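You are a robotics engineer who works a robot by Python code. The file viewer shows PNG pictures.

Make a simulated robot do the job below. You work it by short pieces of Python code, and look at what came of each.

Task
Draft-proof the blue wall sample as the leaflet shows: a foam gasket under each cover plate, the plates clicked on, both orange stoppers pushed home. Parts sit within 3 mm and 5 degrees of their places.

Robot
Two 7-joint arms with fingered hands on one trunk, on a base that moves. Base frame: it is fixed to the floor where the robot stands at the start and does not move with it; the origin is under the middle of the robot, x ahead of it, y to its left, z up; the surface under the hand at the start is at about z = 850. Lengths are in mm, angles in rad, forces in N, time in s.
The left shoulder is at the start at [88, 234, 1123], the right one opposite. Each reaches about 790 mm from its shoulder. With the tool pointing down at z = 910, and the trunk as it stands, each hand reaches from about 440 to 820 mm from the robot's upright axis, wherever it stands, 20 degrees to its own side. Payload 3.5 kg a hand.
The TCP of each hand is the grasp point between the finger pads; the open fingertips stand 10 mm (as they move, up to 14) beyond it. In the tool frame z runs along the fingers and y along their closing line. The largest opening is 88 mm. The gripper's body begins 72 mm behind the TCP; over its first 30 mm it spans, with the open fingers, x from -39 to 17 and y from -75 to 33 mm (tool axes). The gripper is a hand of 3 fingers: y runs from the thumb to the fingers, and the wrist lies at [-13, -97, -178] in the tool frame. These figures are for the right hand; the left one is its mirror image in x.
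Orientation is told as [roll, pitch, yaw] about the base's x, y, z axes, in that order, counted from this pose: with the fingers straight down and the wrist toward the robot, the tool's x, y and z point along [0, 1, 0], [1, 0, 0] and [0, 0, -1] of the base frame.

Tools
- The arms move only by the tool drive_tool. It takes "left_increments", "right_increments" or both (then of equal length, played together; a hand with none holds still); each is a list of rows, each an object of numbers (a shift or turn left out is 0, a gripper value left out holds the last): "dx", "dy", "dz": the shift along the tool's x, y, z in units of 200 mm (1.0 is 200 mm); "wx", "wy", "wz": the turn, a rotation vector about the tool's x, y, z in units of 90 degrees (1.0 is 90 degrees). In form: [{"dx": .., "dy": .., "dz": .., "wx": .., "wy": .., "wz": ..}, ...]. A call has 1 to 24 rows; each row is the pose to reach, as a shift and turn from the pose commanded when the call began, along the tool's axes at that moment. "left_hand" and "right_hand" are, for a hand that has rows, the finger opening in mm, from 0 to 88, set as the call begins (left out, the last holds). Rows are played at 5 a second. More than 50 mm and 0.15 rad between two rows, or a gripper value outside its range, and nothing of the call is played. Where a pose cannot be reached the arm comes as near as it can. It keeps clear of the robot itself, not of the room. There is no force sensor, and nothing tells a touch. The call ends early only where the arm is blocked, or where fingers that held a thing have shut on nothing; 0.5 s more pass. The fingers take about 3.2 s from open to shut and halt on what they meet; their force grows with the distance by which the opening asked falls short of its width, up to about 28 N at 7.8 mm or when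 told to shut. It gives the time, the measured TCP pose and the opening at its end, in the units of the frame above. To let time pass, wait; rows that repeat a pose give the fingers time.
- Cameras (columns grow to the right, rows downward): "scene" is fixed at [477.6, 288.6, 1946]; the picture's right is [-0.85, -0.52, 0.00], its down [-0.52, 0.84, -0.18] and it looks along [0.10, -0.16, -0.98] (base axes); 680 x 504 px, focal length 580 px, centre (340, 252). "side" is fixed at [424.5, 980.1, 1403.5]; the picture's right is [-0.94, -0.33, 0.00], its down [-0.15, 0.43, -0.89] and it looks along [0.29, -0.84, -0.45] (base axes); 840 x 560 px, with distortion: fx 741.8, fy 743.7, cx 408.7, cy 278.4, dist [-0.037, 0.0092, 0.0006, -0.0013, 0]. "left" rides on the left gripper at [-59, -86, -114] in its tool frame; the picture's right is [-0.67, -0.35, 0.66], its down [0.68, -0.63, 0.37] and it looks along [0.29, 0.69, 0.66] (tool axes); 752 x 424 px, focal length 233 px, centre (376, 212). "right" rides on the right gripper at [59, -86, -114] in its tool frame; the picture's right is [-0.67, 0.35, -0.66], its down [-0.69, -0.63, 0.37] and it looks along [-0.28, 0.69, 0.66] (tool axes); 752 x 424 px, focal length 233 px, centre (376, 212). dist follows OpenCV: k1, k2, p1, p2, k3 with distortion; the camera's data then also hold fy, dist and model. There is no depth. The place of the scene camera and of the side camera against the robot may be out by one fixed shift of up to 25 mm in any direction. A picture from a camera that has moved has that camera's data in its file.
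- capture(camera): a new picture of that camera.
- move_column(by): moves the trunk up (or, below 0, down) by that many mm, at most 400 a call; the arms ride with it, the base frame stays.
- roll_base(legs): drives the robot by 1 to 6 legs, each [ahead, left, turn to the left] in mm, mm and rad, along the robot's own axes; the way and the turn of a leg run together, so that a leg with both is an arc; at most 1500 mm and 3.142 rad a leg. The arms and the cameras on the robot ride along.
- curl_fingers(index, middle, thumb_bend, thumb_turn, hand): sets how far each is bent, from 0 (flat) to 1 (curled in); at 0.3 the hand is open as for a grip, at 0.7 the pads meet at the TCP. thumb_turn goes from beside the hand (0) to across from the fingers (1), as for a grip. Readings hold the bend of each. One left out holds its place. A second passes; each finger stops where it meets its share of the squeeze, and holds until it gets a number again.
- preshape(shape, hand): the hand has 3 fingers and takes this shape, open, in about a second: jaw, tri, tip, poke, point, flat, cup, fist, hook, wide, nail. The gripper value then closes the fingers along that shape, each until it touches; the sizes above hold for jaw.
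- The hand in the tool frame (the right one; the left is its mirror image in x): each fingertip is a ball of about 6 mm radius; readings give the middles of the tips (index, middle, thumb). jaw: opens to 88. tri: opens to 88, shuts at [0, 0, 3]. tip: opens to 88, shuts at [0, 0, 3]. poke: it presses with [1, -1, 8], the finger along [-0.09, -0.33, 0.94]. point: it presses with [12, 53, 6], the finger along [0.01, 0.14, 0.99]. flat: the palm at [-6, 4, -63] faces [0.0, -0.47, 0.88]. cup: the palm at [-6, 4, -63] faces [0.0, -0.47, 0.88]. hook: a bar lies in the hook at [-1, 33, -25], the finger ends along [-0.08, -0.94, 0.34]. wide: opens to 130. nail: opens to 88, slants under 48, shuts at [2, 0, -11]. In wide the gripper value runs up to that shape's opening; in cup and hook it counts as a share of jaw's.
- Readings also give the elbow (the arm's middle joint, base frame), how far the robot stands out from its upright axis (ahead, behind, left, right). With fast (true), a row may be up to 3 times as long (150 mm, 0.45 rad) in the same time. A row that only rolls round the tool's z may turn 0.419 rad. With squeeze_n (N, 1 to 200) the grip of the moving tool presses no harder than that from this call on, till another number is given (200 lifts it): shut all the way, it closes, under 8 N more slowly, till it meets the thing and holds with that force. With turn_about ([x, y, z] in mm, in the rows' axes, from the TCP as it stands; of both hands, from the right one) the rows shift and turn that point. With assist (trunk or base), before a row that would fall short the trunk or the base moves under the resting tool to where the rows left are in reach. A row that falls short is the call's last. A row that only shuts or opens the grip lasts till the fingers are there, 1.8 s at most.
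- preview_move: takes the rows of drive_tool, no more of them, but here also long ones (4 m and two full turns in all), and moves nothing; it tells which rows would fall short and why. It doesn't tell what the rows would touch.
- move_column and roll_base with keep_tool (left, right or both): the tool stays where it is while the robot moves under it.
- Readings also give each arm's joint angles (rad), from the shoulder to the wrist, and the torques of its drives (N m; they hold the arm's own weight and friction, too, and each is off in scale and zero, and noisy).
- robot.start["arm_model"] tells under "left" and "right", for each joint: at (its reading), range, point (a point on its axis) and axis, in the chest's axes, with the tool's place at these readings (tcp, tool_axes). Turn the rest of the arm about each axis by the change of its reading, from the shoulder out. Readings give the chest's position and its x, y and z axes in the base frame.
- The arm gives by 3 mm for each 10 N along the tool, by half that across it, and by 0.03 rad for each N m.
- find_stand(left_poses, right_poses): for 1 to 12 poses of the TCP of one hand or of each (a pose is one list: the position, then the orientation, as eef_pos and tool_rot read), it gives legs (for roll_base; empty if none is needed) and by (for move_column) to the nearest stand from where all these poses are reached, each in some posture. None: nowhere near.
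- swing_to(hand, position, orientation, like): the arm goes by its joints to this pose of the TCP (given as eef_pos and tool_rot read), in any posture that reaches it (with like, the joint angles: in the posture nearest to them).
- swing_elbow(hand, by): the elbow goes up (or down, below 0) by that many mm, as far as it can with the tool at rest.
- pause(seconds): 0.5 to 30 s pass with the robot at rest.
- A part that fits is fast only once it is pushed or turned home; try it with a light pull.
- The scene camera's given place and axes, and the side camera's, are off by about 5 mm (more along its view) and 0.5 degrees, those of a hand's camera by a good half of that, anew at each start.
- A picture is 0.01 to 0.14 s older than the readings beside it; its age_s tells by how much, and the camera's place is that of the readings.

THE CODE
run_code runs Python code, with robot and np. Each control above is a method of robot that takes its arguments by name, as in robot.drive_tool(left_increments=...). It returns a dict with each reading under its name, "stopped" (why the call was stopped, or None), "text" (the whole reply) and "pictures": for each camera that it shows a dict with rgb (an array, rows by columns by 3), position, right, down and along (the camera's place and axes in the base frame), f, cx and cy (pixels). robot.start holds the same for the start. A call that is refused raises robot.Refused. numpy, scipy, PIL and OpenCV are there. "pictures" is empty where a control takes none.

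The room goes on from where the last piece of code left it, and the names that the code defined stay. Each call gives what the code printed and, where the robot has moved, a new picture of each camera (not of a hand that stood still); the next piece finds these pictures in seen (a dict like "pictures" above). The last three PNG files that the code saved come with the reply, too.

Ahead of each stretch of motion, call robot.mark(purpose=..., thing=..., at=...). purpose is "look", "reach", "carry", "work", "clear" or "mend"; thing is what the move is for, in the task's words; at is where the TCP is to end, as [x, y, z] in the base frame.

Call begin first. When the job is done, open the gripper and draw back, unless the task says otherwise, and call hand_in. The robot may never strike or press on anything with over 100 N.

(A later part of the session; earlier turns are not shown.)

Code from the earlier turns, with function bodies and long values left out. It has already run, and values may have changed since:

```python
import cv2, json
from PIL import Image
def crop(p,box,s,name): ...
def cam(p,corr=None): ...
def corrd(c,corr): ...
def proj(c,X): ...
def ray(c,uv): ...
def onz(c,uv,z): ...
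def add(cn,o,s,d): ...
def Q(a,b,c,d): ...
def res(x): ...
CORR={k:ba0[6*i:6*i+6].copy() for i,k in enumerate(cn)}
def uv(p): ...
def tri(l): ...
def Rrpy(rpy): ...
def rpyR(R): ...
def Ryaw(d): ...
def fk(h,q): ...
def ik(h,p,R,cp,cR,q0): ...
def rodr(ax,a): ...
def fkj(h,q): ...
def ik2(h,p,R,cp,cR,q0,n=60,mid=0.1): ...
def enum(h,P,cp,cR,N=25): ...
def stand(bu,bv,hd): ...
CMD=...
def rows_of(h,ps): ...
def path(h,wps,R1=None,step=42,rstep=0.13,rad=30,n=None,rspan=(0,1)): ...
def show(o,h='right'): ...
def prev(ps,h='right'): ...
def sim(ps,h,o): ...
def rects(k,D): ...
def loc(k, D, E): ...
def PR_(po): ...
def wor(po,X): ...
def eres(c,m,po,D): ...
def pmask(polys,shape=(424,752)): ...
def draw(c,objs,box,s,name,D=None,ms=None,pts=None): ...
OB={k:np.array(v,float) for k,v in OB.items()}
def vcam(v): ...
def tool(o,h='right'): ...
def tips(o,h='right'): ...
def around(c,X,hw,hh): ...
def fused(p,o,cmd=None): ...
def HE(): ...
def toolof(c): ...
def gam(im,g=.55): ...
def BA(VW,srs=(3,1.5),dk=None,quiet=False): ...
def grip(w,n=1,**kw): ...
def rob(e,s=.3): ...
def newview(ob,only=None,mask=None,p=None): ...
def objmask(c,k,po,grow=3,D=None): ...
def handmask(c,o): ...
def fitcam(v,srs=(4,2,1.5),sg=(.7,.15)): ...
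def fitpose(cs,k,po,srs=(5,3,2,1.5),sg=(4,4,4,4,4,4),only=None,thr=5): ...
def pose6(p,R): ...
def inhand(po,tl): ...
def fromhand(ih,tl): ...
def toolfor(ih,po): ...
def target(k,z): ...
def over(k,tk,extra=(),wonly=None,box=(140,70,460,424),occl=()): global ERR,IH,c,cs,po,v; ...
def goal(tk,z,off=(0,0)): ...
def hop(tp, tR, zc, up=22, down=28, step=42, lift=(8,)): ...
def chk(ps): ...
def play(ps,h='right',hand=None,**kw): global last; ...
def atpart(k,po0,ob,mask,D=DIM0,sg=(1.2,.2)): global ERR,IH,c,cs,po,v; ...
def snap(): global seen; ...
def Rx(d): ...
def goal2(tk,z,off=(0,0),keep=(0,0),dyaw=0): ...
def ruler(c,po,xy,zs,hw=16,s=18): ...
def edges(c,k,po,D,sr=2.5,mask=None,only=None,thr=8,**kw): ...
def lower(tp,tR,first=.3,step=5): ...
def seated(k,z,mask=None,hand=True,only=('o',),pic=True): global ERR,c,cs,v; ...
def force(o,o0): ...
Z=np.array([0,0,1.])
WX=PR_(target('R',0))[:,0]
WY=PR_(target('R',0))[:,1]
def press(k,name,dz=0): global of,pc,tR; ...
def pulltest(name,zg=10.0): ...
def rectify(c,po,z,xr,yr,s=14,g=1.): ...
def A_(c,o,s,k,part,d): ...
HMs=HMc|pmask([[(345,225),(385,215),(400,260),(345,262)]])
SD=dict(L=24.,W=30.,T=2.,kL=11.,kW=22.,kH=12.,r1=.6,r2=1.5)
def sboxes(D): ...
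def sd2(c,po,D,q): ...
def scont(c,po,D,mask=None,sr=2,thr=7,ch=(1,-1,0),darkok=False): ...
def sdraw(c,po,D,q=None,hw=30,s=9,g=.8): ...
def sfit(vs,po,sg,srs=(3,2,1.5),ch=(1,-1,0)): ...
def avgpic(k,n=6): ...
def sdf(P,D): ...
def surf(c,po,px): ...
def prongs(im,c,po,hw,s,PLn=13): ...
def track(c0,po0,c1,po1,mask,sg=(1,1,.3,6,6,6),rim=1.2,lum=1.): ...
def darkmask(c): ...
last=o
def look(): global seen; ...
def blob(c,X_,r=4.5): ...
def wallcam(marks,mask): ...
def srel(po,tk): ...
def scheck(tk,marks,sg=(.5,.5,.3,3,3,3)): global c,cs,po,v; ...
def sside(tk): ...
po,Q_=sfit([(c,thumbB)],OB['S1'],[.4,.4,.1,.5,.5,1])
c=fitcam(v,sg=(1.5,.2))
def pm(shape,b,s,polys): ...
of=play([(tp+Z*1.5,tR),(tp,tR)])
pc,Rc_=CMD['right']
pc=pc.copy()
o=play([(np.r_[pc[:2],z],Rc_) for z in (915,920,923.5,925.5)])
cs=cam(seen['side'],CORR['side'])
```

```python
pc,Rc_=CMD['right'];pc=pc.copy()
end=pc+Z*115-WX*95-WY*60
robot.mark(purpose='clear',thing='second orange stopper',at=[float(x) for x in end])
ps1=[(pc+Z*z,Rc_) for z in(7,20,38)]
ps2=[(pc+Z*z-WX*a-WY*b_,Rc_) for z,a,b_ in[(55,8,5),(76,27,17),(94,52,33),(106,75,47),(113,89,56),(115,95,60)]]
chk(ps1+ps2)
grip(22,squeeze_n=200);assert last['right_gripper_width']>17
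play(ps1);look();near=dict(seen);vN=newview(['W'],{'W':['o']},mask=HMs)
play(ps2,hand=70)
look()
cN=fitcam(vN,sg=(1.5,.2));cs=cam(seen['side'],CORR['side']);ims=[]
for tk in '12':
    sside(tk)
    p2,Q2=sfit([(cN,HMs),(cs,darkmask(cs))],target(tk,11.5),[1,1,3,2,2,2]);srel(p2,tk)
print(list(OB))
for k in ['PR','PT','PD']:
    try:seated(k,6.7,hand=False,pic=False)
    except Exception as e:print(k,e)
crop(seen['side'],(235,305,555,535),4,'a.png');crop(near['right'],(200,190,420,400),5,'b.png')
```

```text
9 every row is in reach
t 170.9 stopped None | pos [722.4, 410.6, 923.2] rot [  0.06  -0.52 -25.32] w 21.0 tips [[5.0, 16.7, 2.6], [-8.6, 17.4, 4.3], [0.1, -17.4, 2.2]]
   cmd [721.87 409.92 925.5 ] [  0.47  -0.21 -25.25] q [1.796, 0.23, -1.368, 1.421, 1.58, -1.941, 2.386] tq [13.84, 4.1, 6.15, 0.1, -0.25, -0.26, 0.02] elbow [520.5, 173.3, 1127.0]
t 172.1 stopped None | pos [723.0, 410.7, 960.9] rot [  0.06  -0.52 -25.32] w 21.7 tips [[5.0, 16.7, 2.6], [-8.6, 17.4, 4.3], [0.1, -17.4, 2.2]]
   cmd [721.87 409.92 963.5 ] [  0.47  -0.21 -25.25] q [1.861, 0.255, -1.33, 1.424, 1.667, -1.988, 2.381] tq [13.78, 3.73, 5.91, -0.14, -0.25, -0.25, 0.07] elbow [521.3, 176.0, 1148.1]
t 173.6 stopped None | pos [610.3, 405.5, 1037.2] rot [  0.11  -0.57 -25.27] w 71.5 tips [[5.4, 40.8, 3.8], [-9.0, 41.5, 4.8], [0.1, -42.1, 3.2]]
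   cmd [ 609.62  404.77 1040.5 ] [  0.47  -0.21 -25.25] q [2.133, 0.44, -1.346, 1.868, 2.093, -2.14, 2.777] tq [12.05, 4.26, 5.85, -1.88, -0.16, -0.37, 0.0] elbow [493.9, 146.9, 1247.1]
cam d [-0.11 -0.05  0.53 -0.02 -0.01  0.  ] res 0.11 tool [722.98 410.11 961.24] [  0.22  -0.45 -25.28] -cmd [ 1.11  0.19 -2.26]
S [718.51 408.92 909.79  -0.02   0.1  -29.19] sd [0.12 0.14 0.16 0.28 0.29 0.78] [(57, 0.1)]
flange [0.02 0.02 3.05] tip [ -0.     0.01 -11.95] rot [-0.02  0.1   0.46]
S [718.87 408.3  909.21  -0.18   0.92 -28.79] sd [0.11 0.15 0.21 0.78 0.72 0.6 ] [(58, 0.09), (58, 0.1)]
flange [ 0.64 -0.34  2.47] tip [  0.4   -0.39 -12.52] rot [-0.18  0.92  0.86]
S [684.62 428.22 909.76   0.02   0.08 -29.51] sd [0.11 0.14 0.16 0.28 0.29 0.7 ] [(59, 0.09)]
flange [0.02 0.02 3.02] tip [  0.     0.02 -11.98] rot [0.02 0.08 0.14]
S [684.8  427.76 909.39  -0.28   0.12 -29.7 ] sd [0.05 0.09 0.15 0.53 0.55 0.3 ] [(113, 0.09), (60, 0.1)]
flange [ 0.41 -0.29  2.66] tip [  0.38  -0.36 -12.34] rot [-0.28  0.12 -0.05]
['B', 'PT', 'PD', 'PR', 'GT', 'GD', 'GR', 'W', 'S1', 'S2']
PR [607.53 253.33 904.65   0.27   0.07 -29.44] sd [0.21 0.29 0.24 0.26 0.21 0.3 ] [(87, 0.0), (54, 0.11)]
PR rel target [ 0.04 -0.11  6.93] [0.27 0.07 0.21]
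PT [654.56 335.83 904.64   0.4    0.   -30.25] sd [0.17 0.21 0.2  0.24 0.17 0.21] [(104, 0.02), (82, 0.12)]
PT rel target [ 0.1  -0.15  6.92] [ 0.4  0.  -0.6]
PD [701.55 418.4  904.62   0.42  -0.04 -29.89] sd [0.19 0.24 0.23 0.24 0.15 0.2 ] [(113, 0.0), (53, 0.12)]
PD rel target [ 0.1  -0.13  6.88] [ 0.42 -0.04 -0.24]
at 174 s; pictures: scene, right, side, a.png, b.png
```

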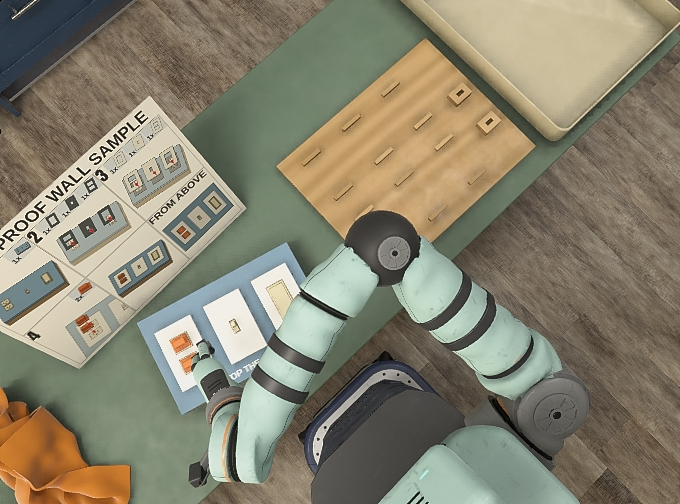

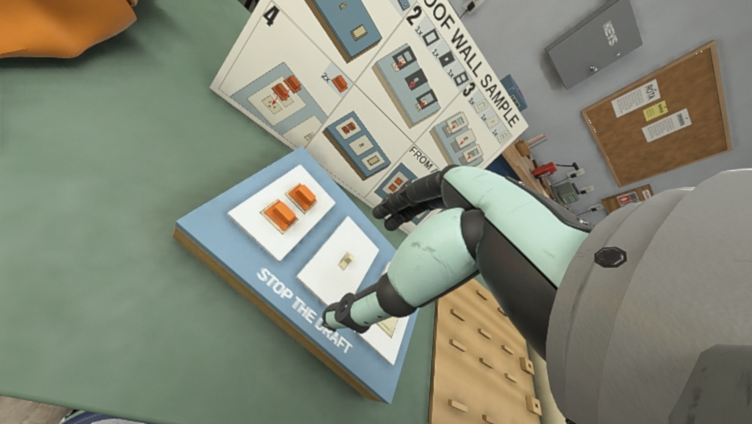

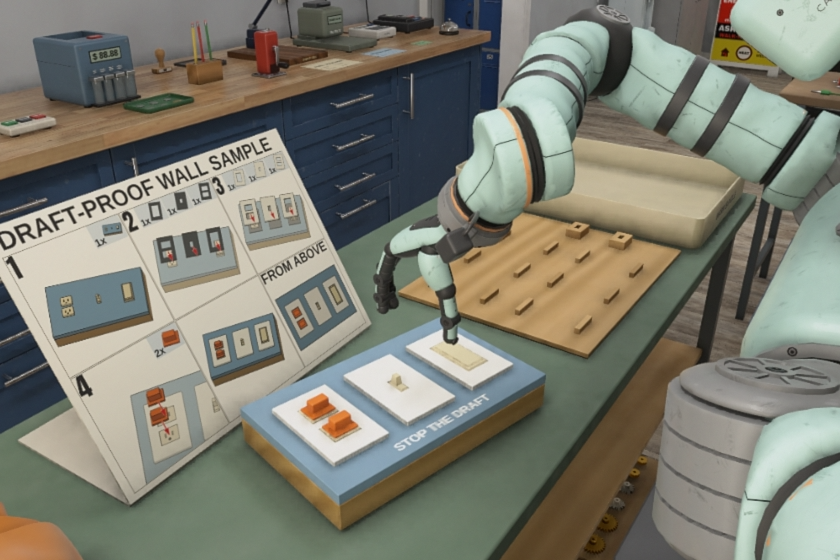

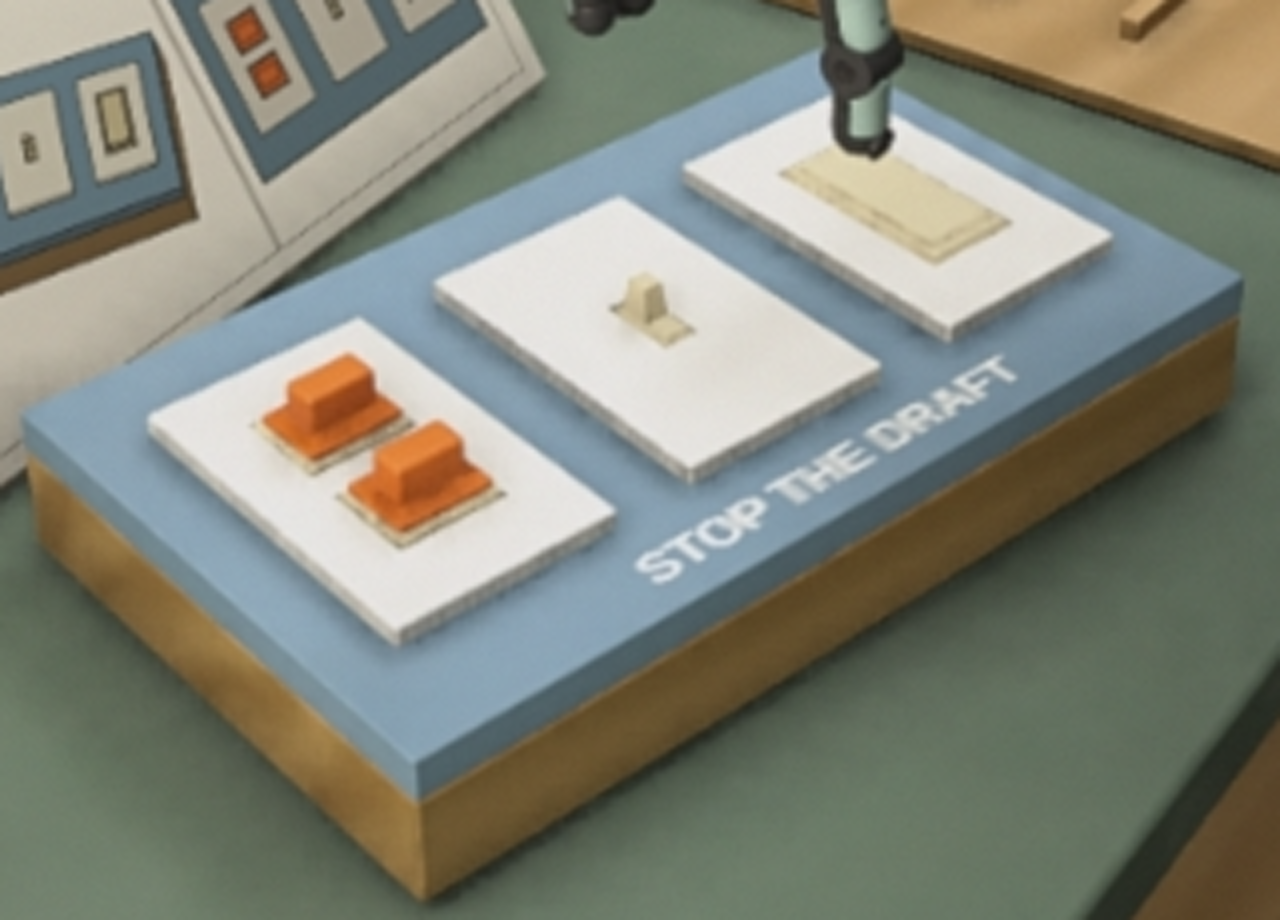

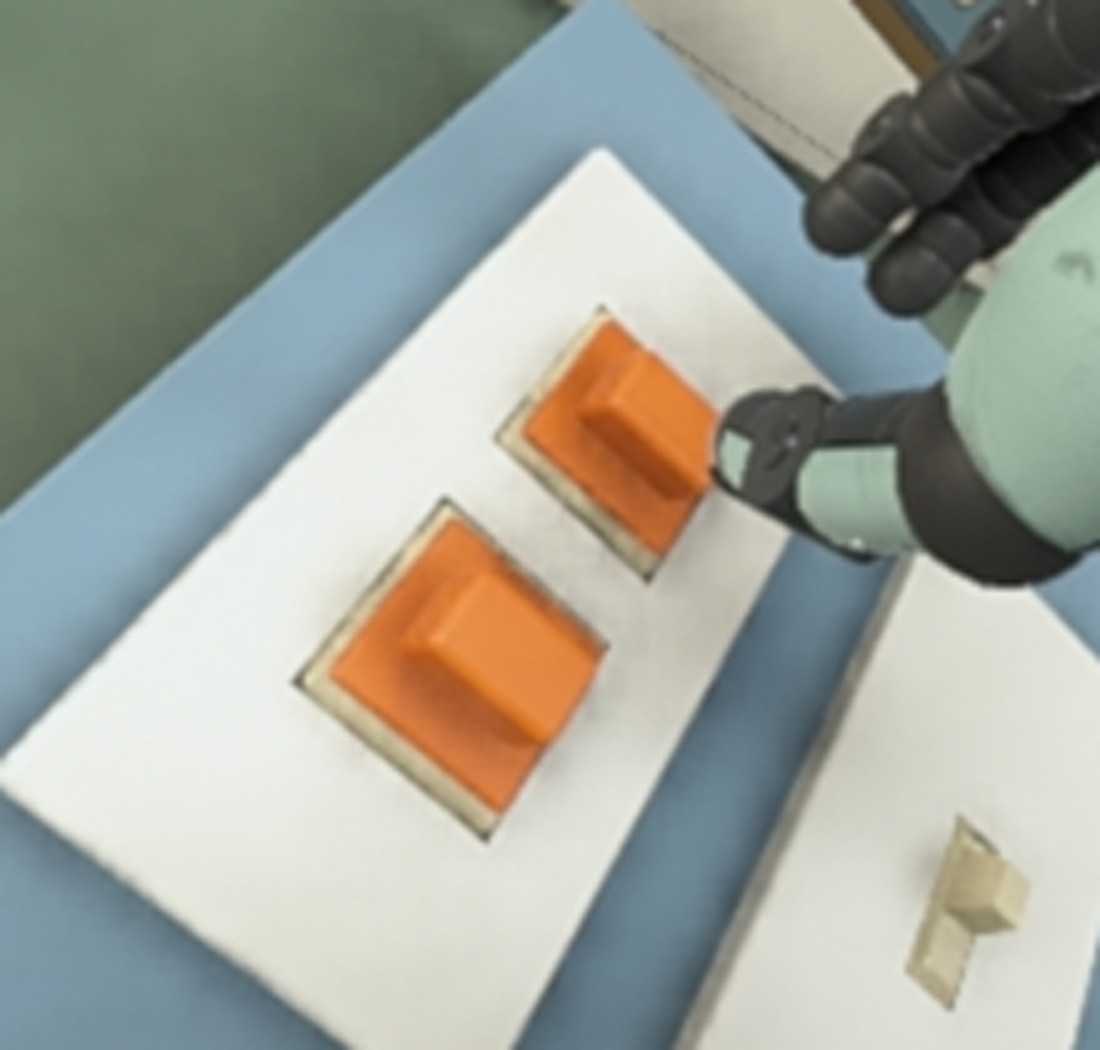

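```python
s0=robot.start['pictures']
Image.fromarray(np.hstack([s0['scene']['rgb'],seen['scene']['rgb']])).save('a.png')
Image.fromarray(np.vstack([s0['side']['rgb'],seen['side']['rgb']])).save('b.png')
Image.fromarray(np.vstack([cv2.resize(x['side']['rgb'][330:400,370:500],None,fx=7,fy=7,interpolation=cv2.INTER_CUBIC) for x in(s0,seen)])).save('c.png')
```

```text
at 174 s; pictures: a.png, b.png, c.png
```

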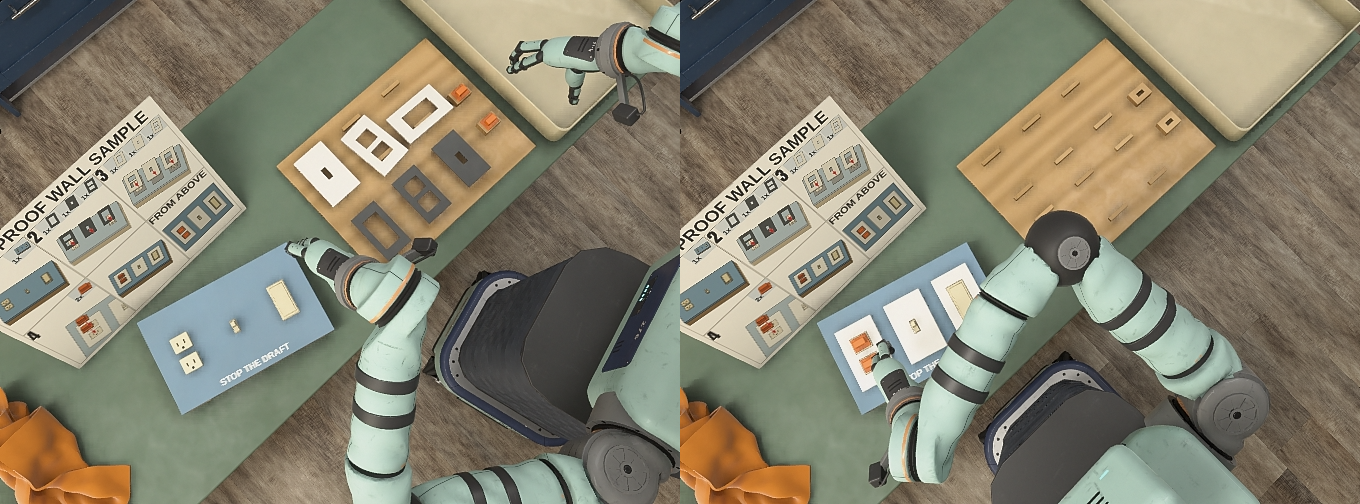

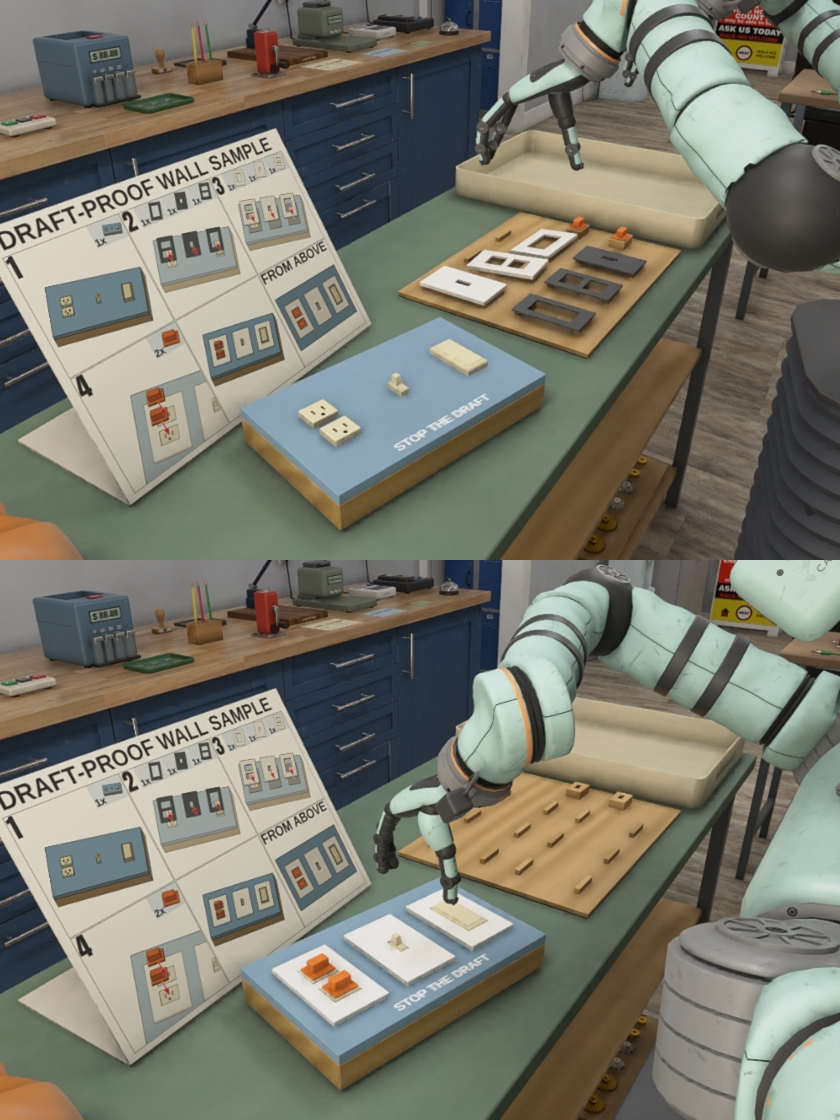

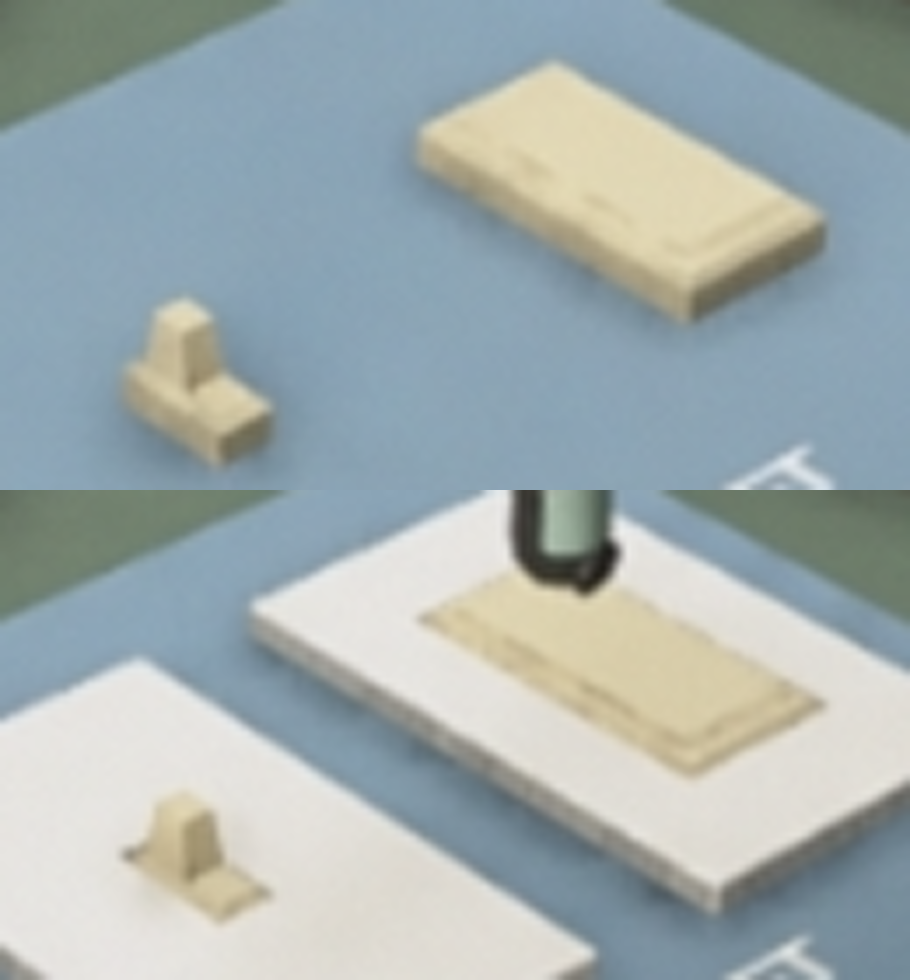

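Request:
hand_in()

```text
Handed in.
```

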